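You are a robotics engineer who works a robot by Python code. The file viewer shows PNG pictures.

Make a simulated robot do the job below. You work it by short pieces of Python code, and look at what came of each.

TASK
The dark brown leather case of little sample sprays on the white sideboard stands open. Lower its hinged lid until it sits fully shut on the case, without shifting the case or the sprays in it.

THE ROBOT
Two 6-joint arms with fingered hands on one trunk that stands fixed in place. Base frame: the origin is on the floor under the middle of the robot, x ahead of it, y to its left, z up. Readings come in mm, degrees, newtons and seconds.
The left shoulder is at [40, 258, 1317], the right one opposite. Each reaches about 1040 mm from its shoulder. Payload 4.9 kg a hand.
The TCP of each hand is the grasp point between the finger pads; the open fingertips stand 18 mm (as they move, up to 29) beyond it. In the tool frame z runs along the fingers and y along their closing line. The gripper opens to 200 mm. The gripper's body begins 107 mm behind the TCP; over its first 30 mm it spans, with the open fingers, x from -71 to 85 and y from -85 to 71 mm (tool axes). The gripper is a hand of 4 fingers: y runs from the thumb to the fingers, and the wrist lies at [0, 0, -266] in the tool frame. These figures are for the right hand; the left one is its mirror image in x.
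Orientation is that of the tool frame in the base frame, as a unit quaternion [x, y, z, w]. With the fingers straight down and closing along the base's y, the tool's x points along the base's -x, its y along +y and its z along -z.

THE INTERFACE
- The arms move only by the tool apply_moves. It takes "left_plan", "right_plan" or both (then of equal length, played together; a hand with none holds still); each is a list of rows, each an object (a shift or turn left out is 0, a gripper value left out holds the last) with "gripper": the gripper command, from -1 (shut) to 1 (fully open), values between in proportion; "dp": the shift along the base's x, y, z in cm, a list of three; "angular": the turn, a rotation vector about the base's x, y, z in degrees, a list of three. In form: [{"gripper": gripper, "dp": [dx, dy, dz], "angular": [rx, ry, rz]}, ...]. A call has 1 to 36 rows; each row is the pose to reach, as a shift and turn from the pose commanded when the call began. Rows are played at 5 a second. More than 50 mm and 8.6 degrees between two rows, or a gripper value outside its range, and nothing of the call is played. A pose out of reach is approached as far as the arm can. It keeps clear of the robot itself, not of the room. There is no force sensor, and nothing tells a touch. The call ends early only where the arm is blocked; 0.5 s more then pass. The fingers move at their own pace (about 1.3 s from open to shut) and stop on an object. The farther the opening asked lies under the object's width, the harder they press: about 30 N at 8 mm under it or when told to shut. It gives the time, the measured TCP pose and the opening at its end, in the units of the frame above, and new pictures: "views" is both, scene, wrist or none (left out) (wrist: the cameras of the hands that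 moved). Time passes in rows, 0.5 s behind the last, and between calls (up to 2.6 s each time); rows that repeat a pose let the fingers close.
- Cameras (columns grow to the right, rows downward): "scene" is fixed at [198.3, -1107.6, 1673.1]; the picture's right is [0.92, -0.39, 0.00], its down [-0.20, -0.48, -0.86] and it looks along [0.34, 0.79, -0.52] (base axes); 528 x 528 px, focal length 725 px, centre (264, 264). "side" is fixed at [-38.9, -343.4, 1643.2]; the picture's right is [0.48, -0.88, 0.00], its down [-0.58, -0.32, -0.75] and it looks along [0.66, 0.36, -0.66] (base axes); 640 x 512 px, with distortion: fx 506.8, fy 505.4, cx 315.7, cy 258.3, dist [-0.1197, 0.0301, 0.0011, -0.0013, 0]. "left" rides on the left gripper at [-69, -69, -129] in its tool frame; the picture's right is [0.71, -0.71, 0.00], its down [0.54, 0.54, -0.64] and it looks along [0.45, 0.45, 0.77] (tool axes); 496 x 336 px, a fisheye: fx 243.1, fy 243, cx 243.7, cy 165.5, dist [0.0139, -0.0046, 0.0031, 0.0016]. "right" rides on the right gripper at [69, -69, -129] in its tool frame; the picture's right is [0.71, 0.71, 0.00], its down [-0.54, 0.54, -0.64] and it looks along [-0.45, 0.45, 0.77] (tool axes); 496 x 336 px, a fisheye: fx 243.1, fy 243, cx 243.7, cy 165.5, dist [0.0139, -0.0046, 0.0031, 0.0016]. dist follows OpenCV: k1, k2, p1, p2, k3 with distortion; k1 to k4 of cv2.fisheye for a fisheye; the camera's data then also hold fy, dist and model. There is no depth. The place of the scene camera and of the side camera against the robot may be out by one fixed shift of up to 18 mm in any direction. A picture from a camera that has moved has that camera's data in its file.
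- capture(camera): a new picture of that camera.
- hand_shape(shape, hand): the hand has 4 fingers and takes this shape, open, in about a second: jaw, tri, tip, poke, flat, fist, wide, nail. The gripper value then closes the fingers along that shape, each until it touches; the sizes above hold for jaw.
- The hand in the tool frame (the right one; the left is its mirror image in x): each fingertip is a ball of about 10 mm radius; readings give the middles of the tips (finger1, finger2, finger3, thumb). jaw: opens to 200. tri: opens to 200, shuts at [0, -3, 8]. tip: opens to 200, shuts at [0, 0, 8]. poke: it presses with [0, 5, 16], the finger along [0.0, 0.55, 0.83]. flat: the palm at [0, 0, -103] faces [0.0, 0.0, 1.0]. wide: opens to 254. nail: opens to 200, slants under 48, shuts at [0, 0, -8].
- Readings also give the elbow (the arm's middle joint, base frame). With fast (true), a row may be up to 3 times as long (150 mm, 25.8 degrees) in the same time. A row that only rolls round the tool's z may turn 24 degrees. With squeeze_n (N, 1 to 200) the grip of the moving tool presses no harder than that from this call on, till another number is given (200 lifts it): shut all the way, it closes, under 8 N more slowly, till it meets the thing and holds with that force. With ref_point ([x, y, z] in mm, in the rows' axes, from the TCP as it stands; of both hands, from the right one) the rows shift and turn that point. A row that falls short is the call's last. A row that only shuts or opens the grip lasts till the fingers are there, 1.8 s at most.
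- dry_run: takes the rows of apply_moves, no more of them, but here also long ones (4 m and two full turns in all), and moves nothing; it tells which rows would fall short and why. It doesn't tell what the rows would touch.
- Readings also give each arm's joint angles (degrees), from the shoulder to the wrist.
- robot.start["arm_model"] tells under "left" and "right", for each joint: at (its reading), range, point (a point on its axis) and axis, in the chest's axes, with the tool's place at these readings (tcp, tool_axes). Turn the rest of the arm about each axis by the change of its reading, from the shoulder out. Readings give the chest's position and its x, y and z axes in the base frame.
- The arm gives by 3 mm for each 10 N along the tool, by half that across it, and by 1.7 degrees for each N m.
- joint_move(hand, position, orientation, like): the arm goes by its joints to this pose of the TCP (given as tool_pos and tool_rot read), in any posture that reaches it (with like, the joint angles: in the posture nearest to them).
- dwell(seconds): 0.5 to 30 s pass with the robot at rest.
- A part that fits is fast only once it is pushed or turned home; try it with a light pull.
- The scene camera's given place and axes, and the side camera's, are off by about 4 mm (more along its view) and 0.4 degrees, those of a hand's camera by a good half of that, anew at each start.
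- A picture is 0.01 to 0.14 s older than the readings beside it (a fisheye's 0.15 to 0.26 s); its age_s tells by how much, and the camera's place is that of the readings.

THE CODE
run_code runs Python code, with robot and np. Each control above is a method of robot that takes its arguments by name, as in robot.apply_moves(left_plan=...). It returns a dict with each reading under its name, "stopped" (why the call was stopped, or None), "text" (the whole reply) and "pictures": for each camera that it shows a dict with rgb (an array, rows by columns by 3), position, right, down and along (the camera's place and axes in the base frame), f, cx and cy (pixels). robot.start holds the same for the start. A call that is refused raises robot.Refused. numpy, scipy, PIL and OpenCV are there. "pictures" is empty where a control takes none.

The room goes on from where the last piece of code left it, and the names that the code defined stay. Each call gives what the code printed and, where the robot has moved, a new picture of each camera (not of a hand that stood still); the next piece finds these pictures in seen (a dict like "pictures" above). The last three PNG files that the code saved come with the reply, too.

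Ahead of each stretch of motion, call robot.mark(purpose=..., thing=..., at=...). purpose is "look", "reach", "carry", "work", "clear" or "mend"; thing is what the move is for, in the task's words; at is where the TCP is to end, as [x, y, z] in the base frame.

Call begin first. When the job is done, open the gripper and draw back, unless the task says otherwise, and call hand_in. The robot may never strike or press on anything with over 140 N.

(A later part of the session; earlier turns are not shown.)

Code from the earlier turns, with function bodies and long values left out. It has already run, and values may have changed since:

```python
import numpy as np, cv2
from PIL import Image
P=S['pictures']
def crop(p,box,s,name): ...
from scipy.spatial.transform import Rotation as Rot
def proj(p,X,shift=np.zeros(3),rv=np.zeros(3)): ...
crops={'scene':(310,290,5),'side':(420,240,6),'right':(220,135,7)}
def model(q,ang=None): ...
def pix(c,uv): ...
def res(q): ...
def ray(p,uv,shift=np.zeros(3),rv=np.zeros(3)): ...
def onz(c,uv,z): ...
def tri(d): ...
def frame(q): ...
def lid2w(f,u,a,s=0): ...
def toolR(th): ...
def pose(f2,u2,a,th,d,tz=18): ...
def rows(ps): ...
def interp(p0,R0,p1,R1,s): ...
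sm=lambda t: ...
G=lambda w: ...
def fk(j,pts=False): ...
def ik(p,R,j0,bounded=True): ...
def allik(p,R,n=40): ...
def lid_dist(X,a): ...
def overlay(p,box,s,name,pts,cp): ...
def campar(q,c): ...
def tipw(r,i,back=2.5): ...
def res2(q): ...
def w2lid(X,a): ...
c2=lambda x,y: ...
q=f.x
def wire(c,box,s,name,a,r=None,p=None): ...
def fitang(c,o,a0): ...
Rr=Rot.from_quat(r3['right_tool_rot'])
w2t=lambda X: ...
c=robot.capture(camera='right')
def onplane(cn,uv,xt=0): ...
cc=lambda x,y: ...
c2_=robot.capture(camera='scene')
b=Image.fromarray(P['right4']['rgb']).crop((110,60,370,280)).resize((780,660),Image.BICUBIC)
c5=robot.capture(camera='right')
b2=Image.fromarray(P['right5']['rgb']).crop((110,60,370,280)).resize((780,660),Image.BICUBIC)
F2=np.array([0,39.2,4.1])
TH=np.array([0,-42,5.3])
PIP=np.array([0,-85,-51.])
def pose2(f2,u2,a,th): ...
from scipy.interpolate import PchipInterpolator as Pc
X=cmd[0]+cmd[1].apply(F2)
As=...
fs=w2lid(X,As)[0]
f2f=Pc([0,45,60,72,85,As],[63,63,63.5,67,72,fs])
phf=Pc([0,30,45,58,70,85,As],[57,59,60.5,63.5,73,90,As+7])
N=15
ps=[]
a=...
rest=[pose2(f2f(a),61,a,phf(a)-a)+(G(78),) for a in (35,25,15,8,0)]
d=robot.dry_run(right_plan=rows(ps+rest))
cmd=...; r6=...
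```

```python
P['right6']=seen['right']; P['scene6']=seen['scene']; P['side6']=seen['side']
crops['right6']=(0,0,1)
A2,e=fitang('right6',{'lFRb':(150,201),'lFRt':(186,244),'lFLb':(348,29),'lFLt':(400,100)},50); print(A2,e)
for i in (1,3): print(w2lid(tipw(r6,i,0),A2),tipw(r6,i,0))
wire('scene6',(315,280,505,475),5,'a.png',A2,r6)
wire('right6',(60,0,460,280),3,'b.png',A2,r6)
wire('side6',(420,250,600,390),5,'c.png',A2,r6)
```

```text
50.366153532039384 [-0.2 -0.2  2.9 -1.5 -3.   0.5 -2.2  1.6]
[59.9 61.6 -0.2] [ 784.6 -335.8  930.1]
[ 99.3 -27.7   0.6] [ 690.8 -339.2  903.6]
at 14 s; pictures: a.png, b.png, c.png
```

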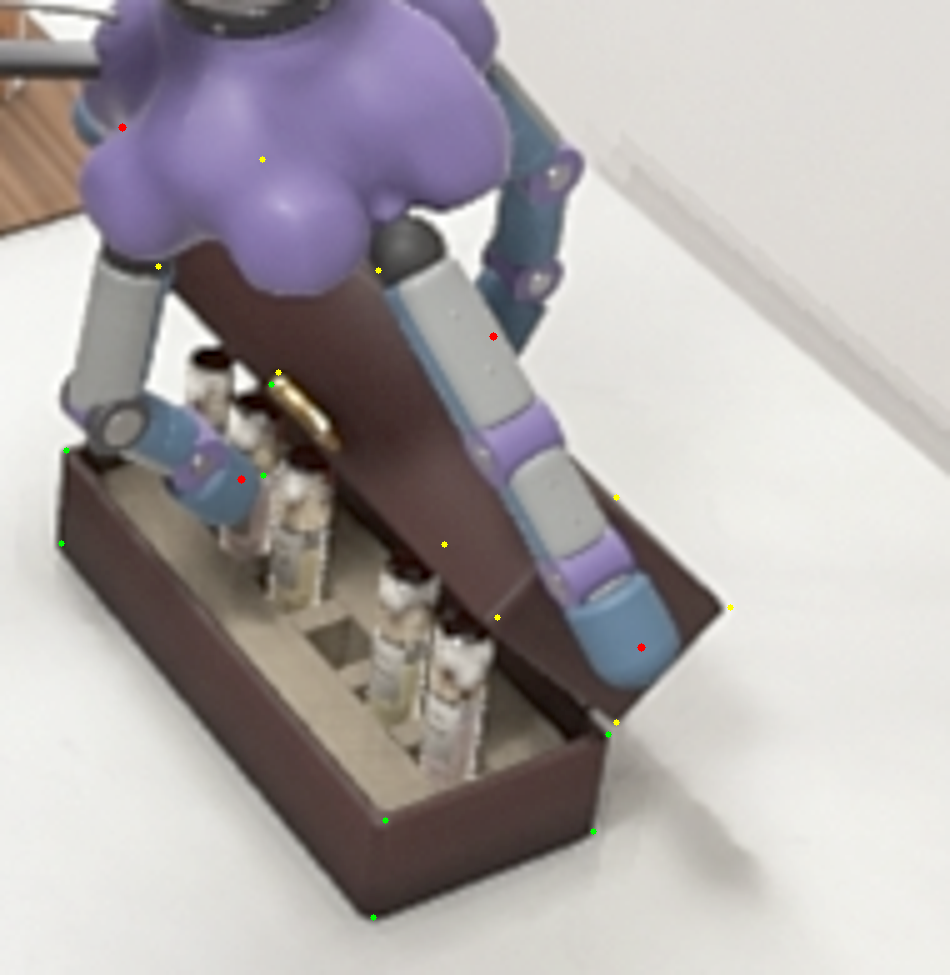

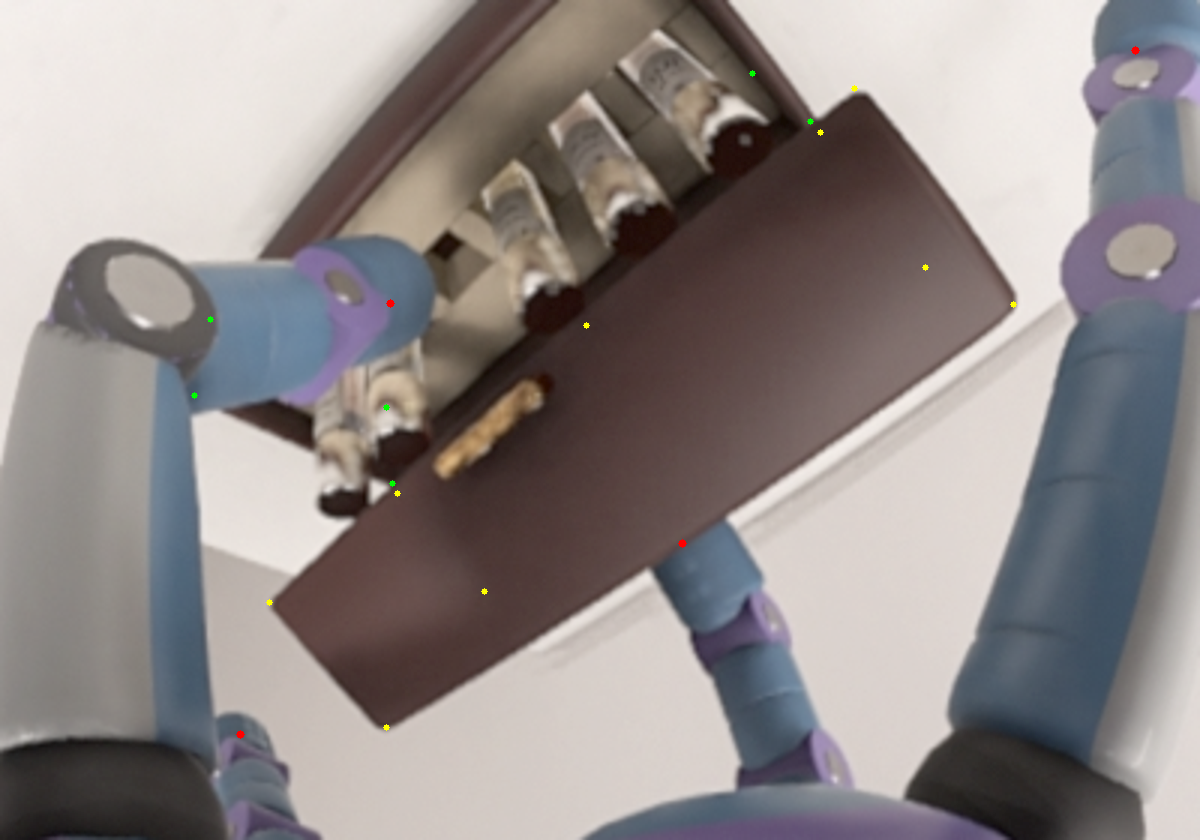

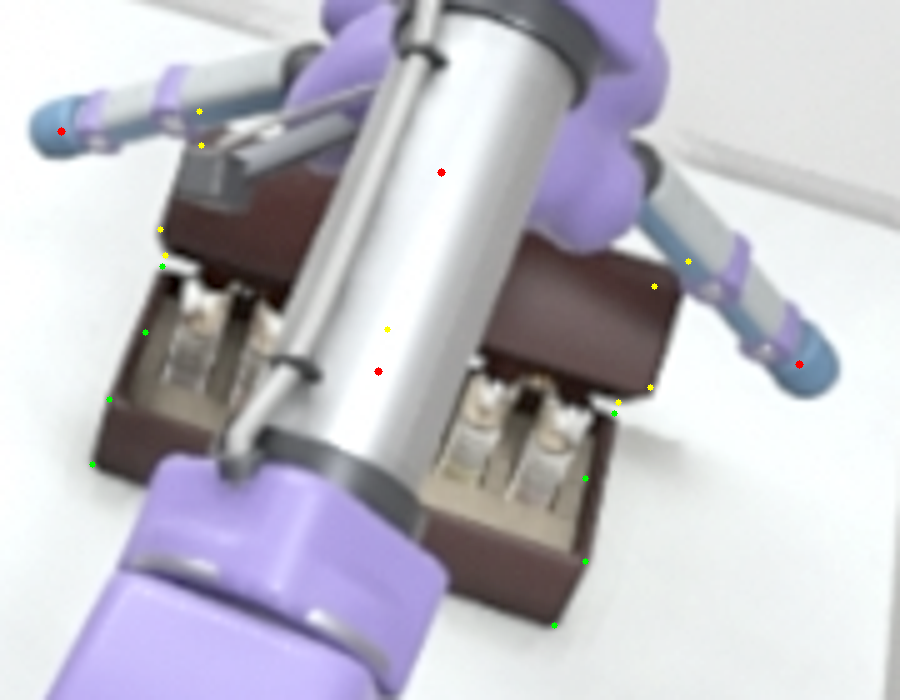

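```python
F2=np.array([0,49,8.5]); TH=np.array([0,-48.6,8])
X=cmd[0]+cmd[1].apply(F2)
As=min(np.arange(40,60,.1),key=lambda a:abs(w2lid(X,a)[1]-61.5)); fs=w2lid(X,As)[0]; th0=float(phf(44)-44); print(As,fs,th0)
N=15; ps=[]
for i in range(1,N+1):
    s=sm(i/N)
    a=As*(1-s); th=th0+(30-th0)*s
    p,R=pose2(fs-3*s,61.5-2*s**3,a,th); ps.append((p,R,G(78)))
    print(round(a,1),p,'f2',p+R.apply(F2),'thumb',w2lid(p+R.apply(TH),a),p+R.apply(TH))
d=robot.dry_run(right_plan=rows(ps)); print(d['text'])
if 'every row is in reach' in d['text']:
    robot.mark(purpose='work',thing='hinged lid of the leather case',at=ps[-1][0].tolist())
    r=robot.apply_moves(right_plan=rows(ps)); cmd=list(ps[-1][:2]); r7=r
    print(r['stopped'],cmd[0],r['right_tool_pos'],r['right_grip_width'],r['right_fingertips'],np.degrees((Rot.from_quat(r['right_tool_rot'])*cmd[1].inv()).as_rotvec()))
    print(w2lid(tipw(r,1,0),0))
```

```text
49.80000000000014 60.8567446686736 16.363274375956323
49.2 [ 732.8 -337.9  925.2] f2 [ 782.2 -335.7  931. ] thumb [101.4 -27.2   0. ] [ 688.5 -339.9  903.7]
47.4 [ 730.2 -338.1  924.8] f2 [ 779.5 -335.8  931.1] thumb [103.3 -26.3   0. ] [ 686.2 -340.1  903. ]
44.6 [ 726.3 -338.2  924.2] f2 [ 775.5 -336.   931.1] thumb [106.2 -24.8  -0. ] [ 682.5 -340.2  901.7]
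41.1 [ 721.2 -338.5  923. ] f2 [ 770.3 -336.2  930.7] thumb [109.8 -22.6  -0. ] [ 677.8 -340.4  899.8]
36.9 [ 715.3 -338.7  921.3] f2 [ 764.3 -336.5  930. ] thumb [114.  -19.9   0. ] [ 672.4 -340.7  897.2]
32.3 [ 708.9 -339.   918.8] f2 [ 757.6 -336.8  928.6] thumb [118.3 -16.7  -0. ] [ 666.5 -340.9  893.8]
27.4 [ 702.3 -339.3  915.7] f2 [ 750.8 -337.1  926.6] thumb [122.8 -13.   -0. ] [ 660.5 -341.2  889.7]
22.4 [ 695.8 -339.6  911.8] f2 [ 744.  -337.4  923.9] thumb [127.  -9.  -0.] [ 654.7 -341.5  884.8]
17.5 [ 689.7 -339.9  907.4] f2 [ 737.6 -337.7  920.6] thumb [130.9  -4.9   0. ] [ 649.2 -341.7  879.5]
12.9 [ 684.2 -340.1  902.8] f2 [ 731.9 -338.   917. ] thumb [134.4  -0.8   0. ] [ 644.3 -342.   874. ]
8.7 [ 679.6 -340.4  898.1] f2 [ 726.9 -338.2  913.3] thumb [137.3   2.9   0. ] [ 640.3 -342.1  868.5]
5.2 [ 675.9 -340.5  893.8] f2 [ 722.9 -338.4  909.8] thumb [139.6   6.2   0. ] [ 637.1 -342.3  863.6]
2.4 [ 673.2 -340.6  890.3] f2 [ 720.  -338.5  906.9] thumb [141.3   8.8  -0. ] [ 634.8 -342.4  859.5]
0.6 [ 671.5 -340.7  888. ] f2 [ 718.2 -338.6  905. ] thumb [142.3  10.5  -0. ] [ 633.4 -342.5  856.9]
0.0 [ 671.  -340.7  887.1] f2 [ 717.6 -338.6  904.3] thumb [142.6  11.1   0. ] [ 632.9 -342.5  855.9]
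every row is in reach
right fingertips at the last pose, as now bent (base frame): [[658.0, -195.0, 898.0], [718.0, -339.0, 904.0], [671.0, -487.0, 898.0], [633.0, -342.0, 856.0]]
None [ 671.  -340.7  887.1] [670.2, -338.3, 888.8] 80.5 [[146.3, -0.4, -13.0], [0.2, 52.4, 9.3], [-146.5, -0.1, -13.0], [-0.1, -48.6, 7.9]] [-0.2 -0.4  0.2]
[55.3 62.6  2.9]
at 17 s; pictures: scene, right, side
```

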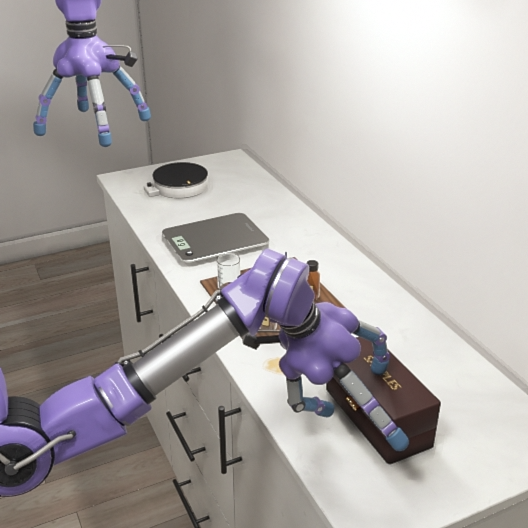

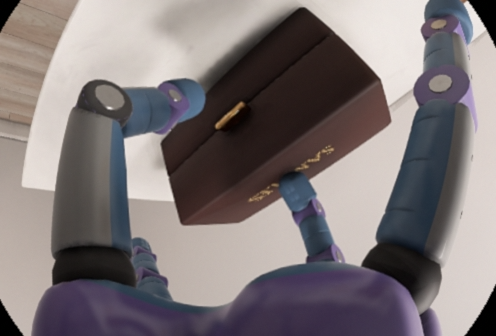

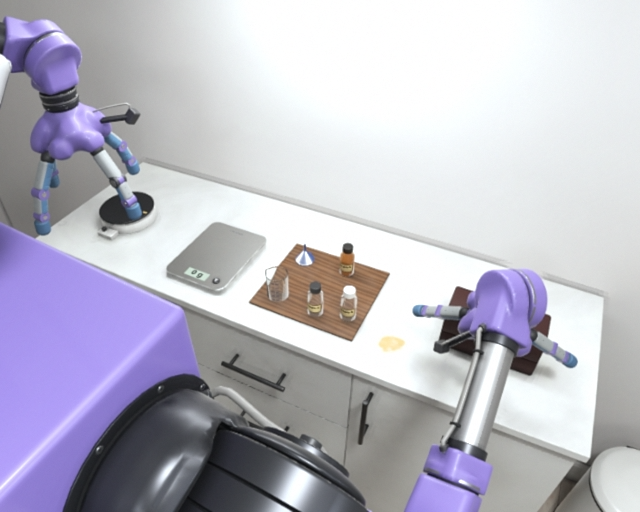

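```python
P['right7']=seen['right']; P['scene7']=seen['scene']; P['side7']=seen['side']
crops['right7']=(0,0,1)
wire('scene7',(335,335,455,475),7,'a.png',0,r7)
wire('right7',(140,0,410,240),4,'b.png',0,r7)
im=np.array(Image.fromarray(P['right7']['rgb']).crop((150,0,370,200)).resize((1100,1000),Image.BICUBIC))
Image.fromarray((255*np.clip(im/140.,0,1)**0.7).astype(np.uint8)).save('c.png')
```

```text
at 17 s; pictures: a.png, b.png, c.png
```

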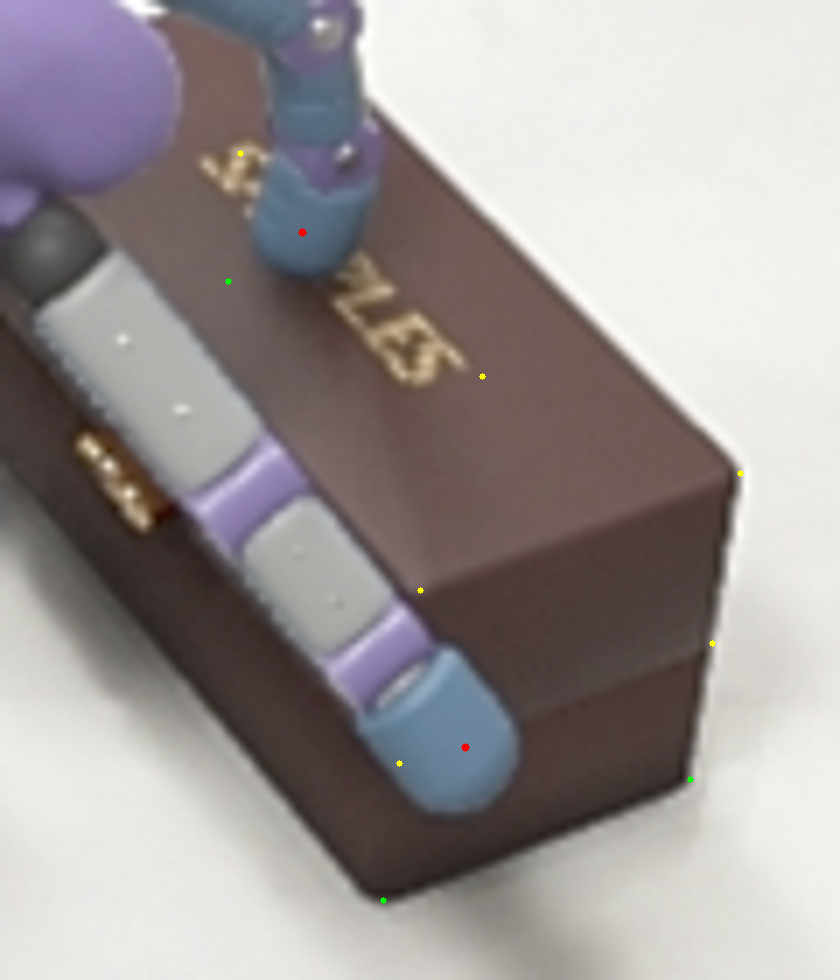

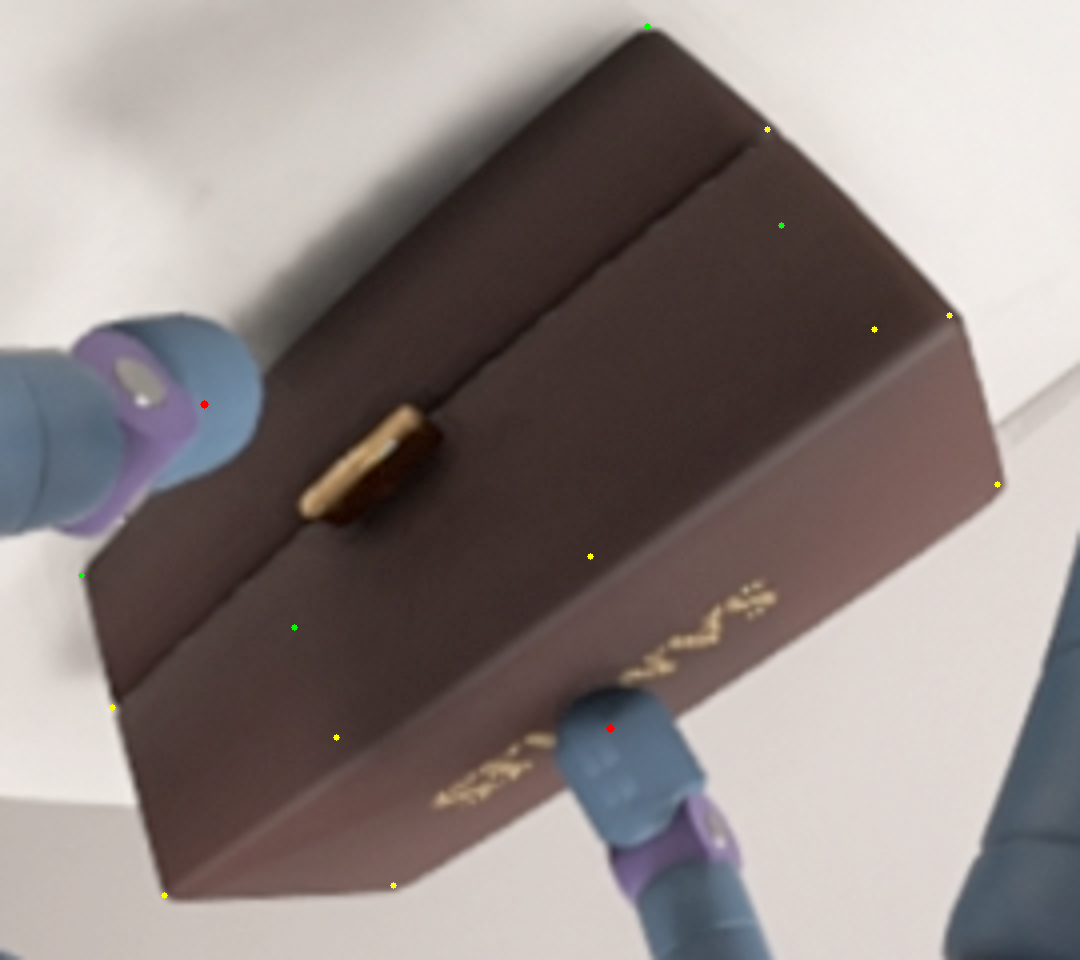

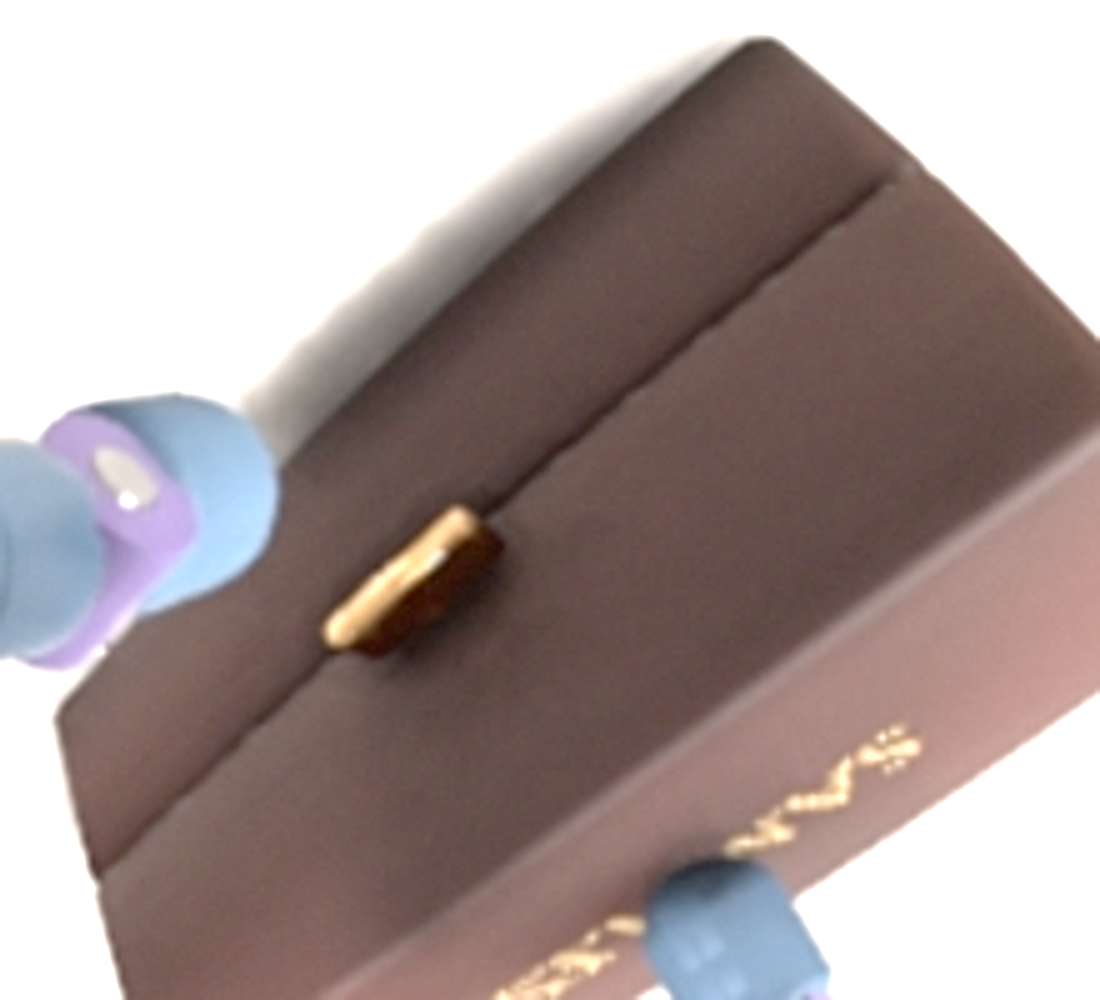

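```python
N=9; ps=[]
for i in range(1,N+1):
    s=sm(i/N)
    p=cmd[0]+np.array([-70*s*s,0,150*s]); w=78 if i<4 else 78+(200-78)*min(1,(i-3)/5)
    ps.append((p,cmd[1],G(w)))
d=robot.dry_run(right_plan=rows(ps)); print(d['text'])
if 'every row is in reach' in d['text']:
    robot.mark(purpose='clear',thing='hinged lid of the leather case',at=ps[-1][0].tolist())
    r=robot.apply_moves(right_plan=rows(ps)); cmd=list(ps[-1][:2]); r8=r
    print(r['stopped'],r['right_tool_pos'],r['right_grip_width'])
    P['scene8']=robot.capture(camera='scene')['pictures']['scene']
    wire('scene8',(315,325,455,475),7,'a.png',0)
    crop(P['scene8'],(315,325,455,475),7,'b.png')
```

```text
every row is in reach
right fingertips at the last pose, as now bent (base frame): [[588.0, -195.0, 1048.0], [650.0, -338.0, 1055.0], [601.0, -487.0, 1048.0], [563.0, -342.0, 1006.0]]
None [600.5, -340.4, 1037.0] 197.7
at 20 s; pictures: scene, right, side, a.png, b.png
```

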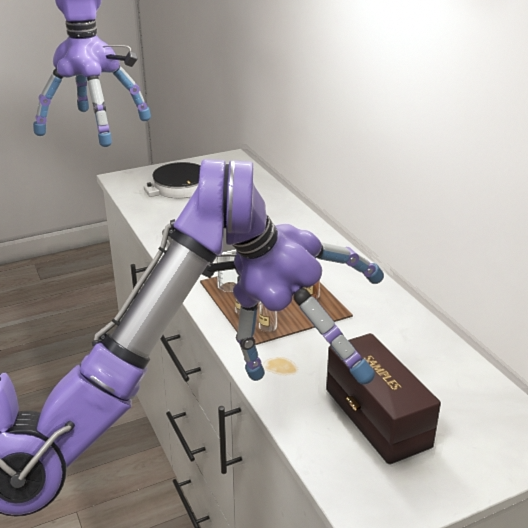

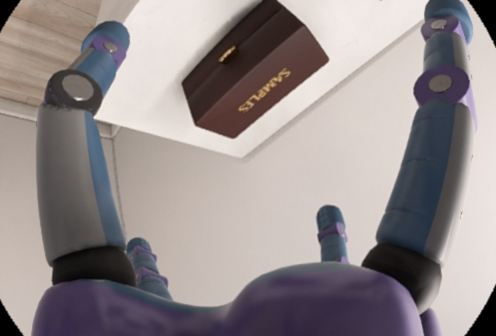

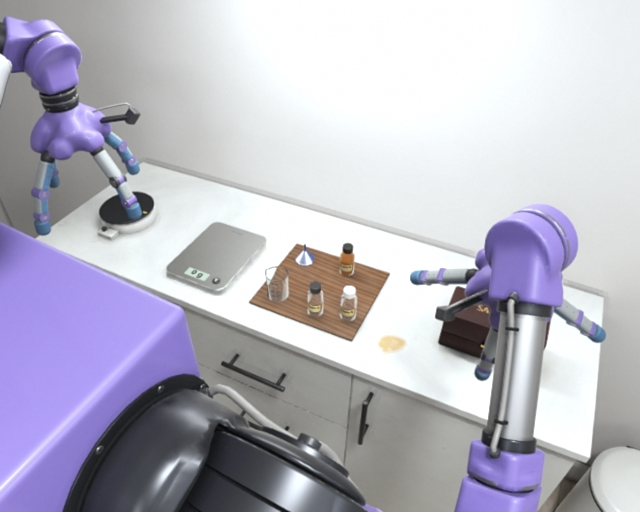

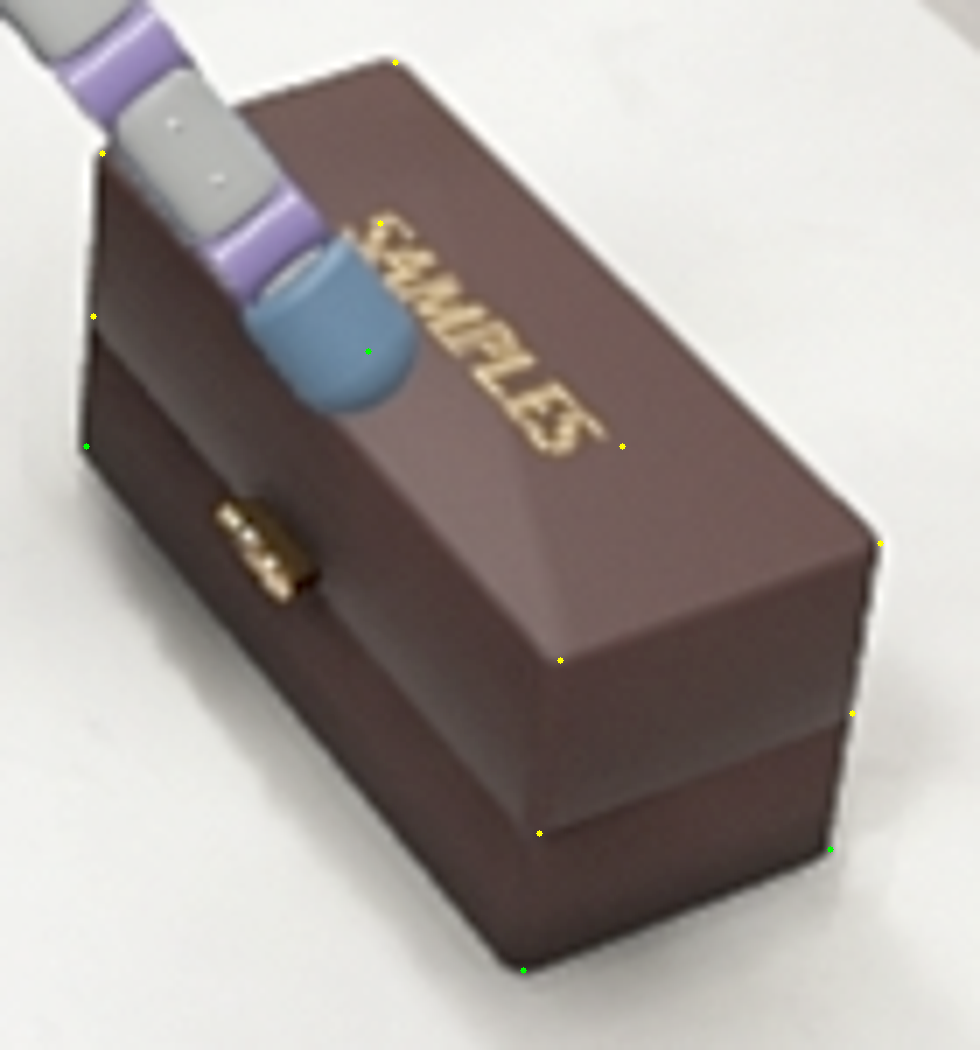

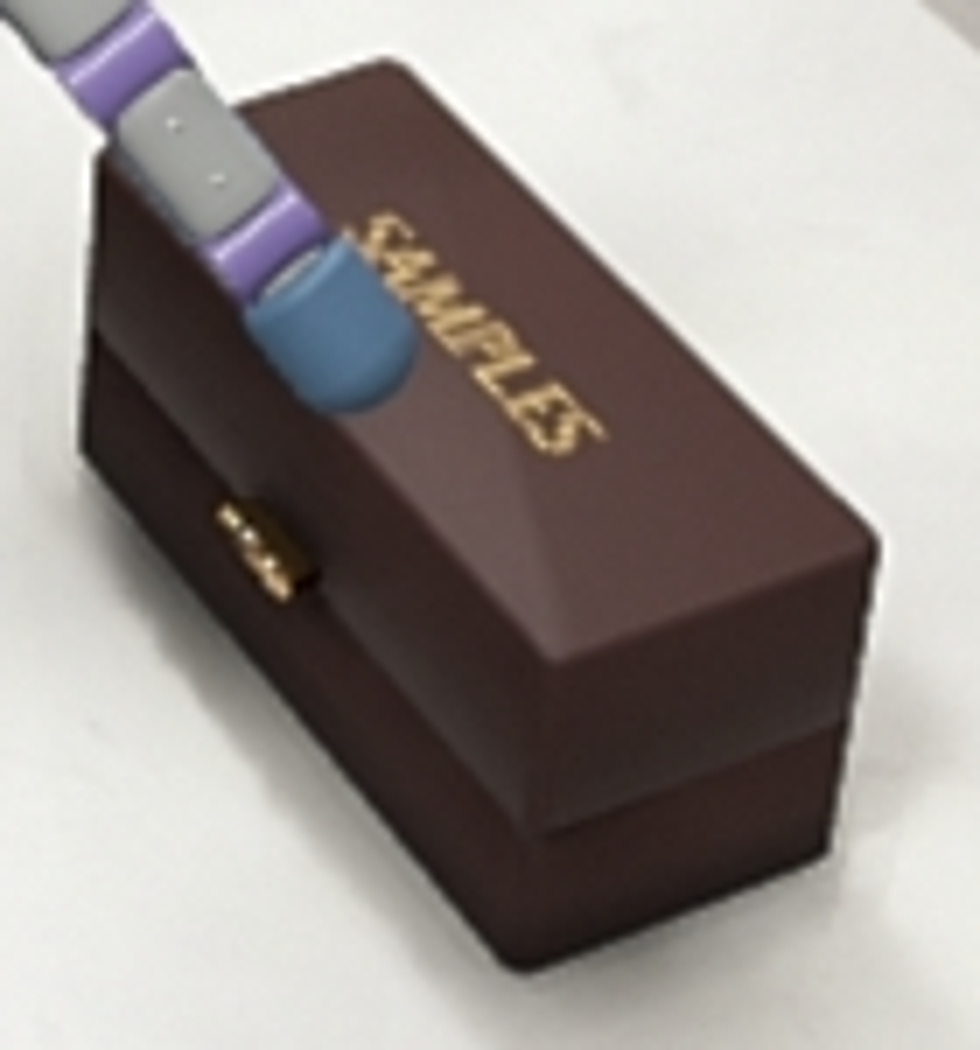

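Request:
hand_in()

```text
Handed in.
```

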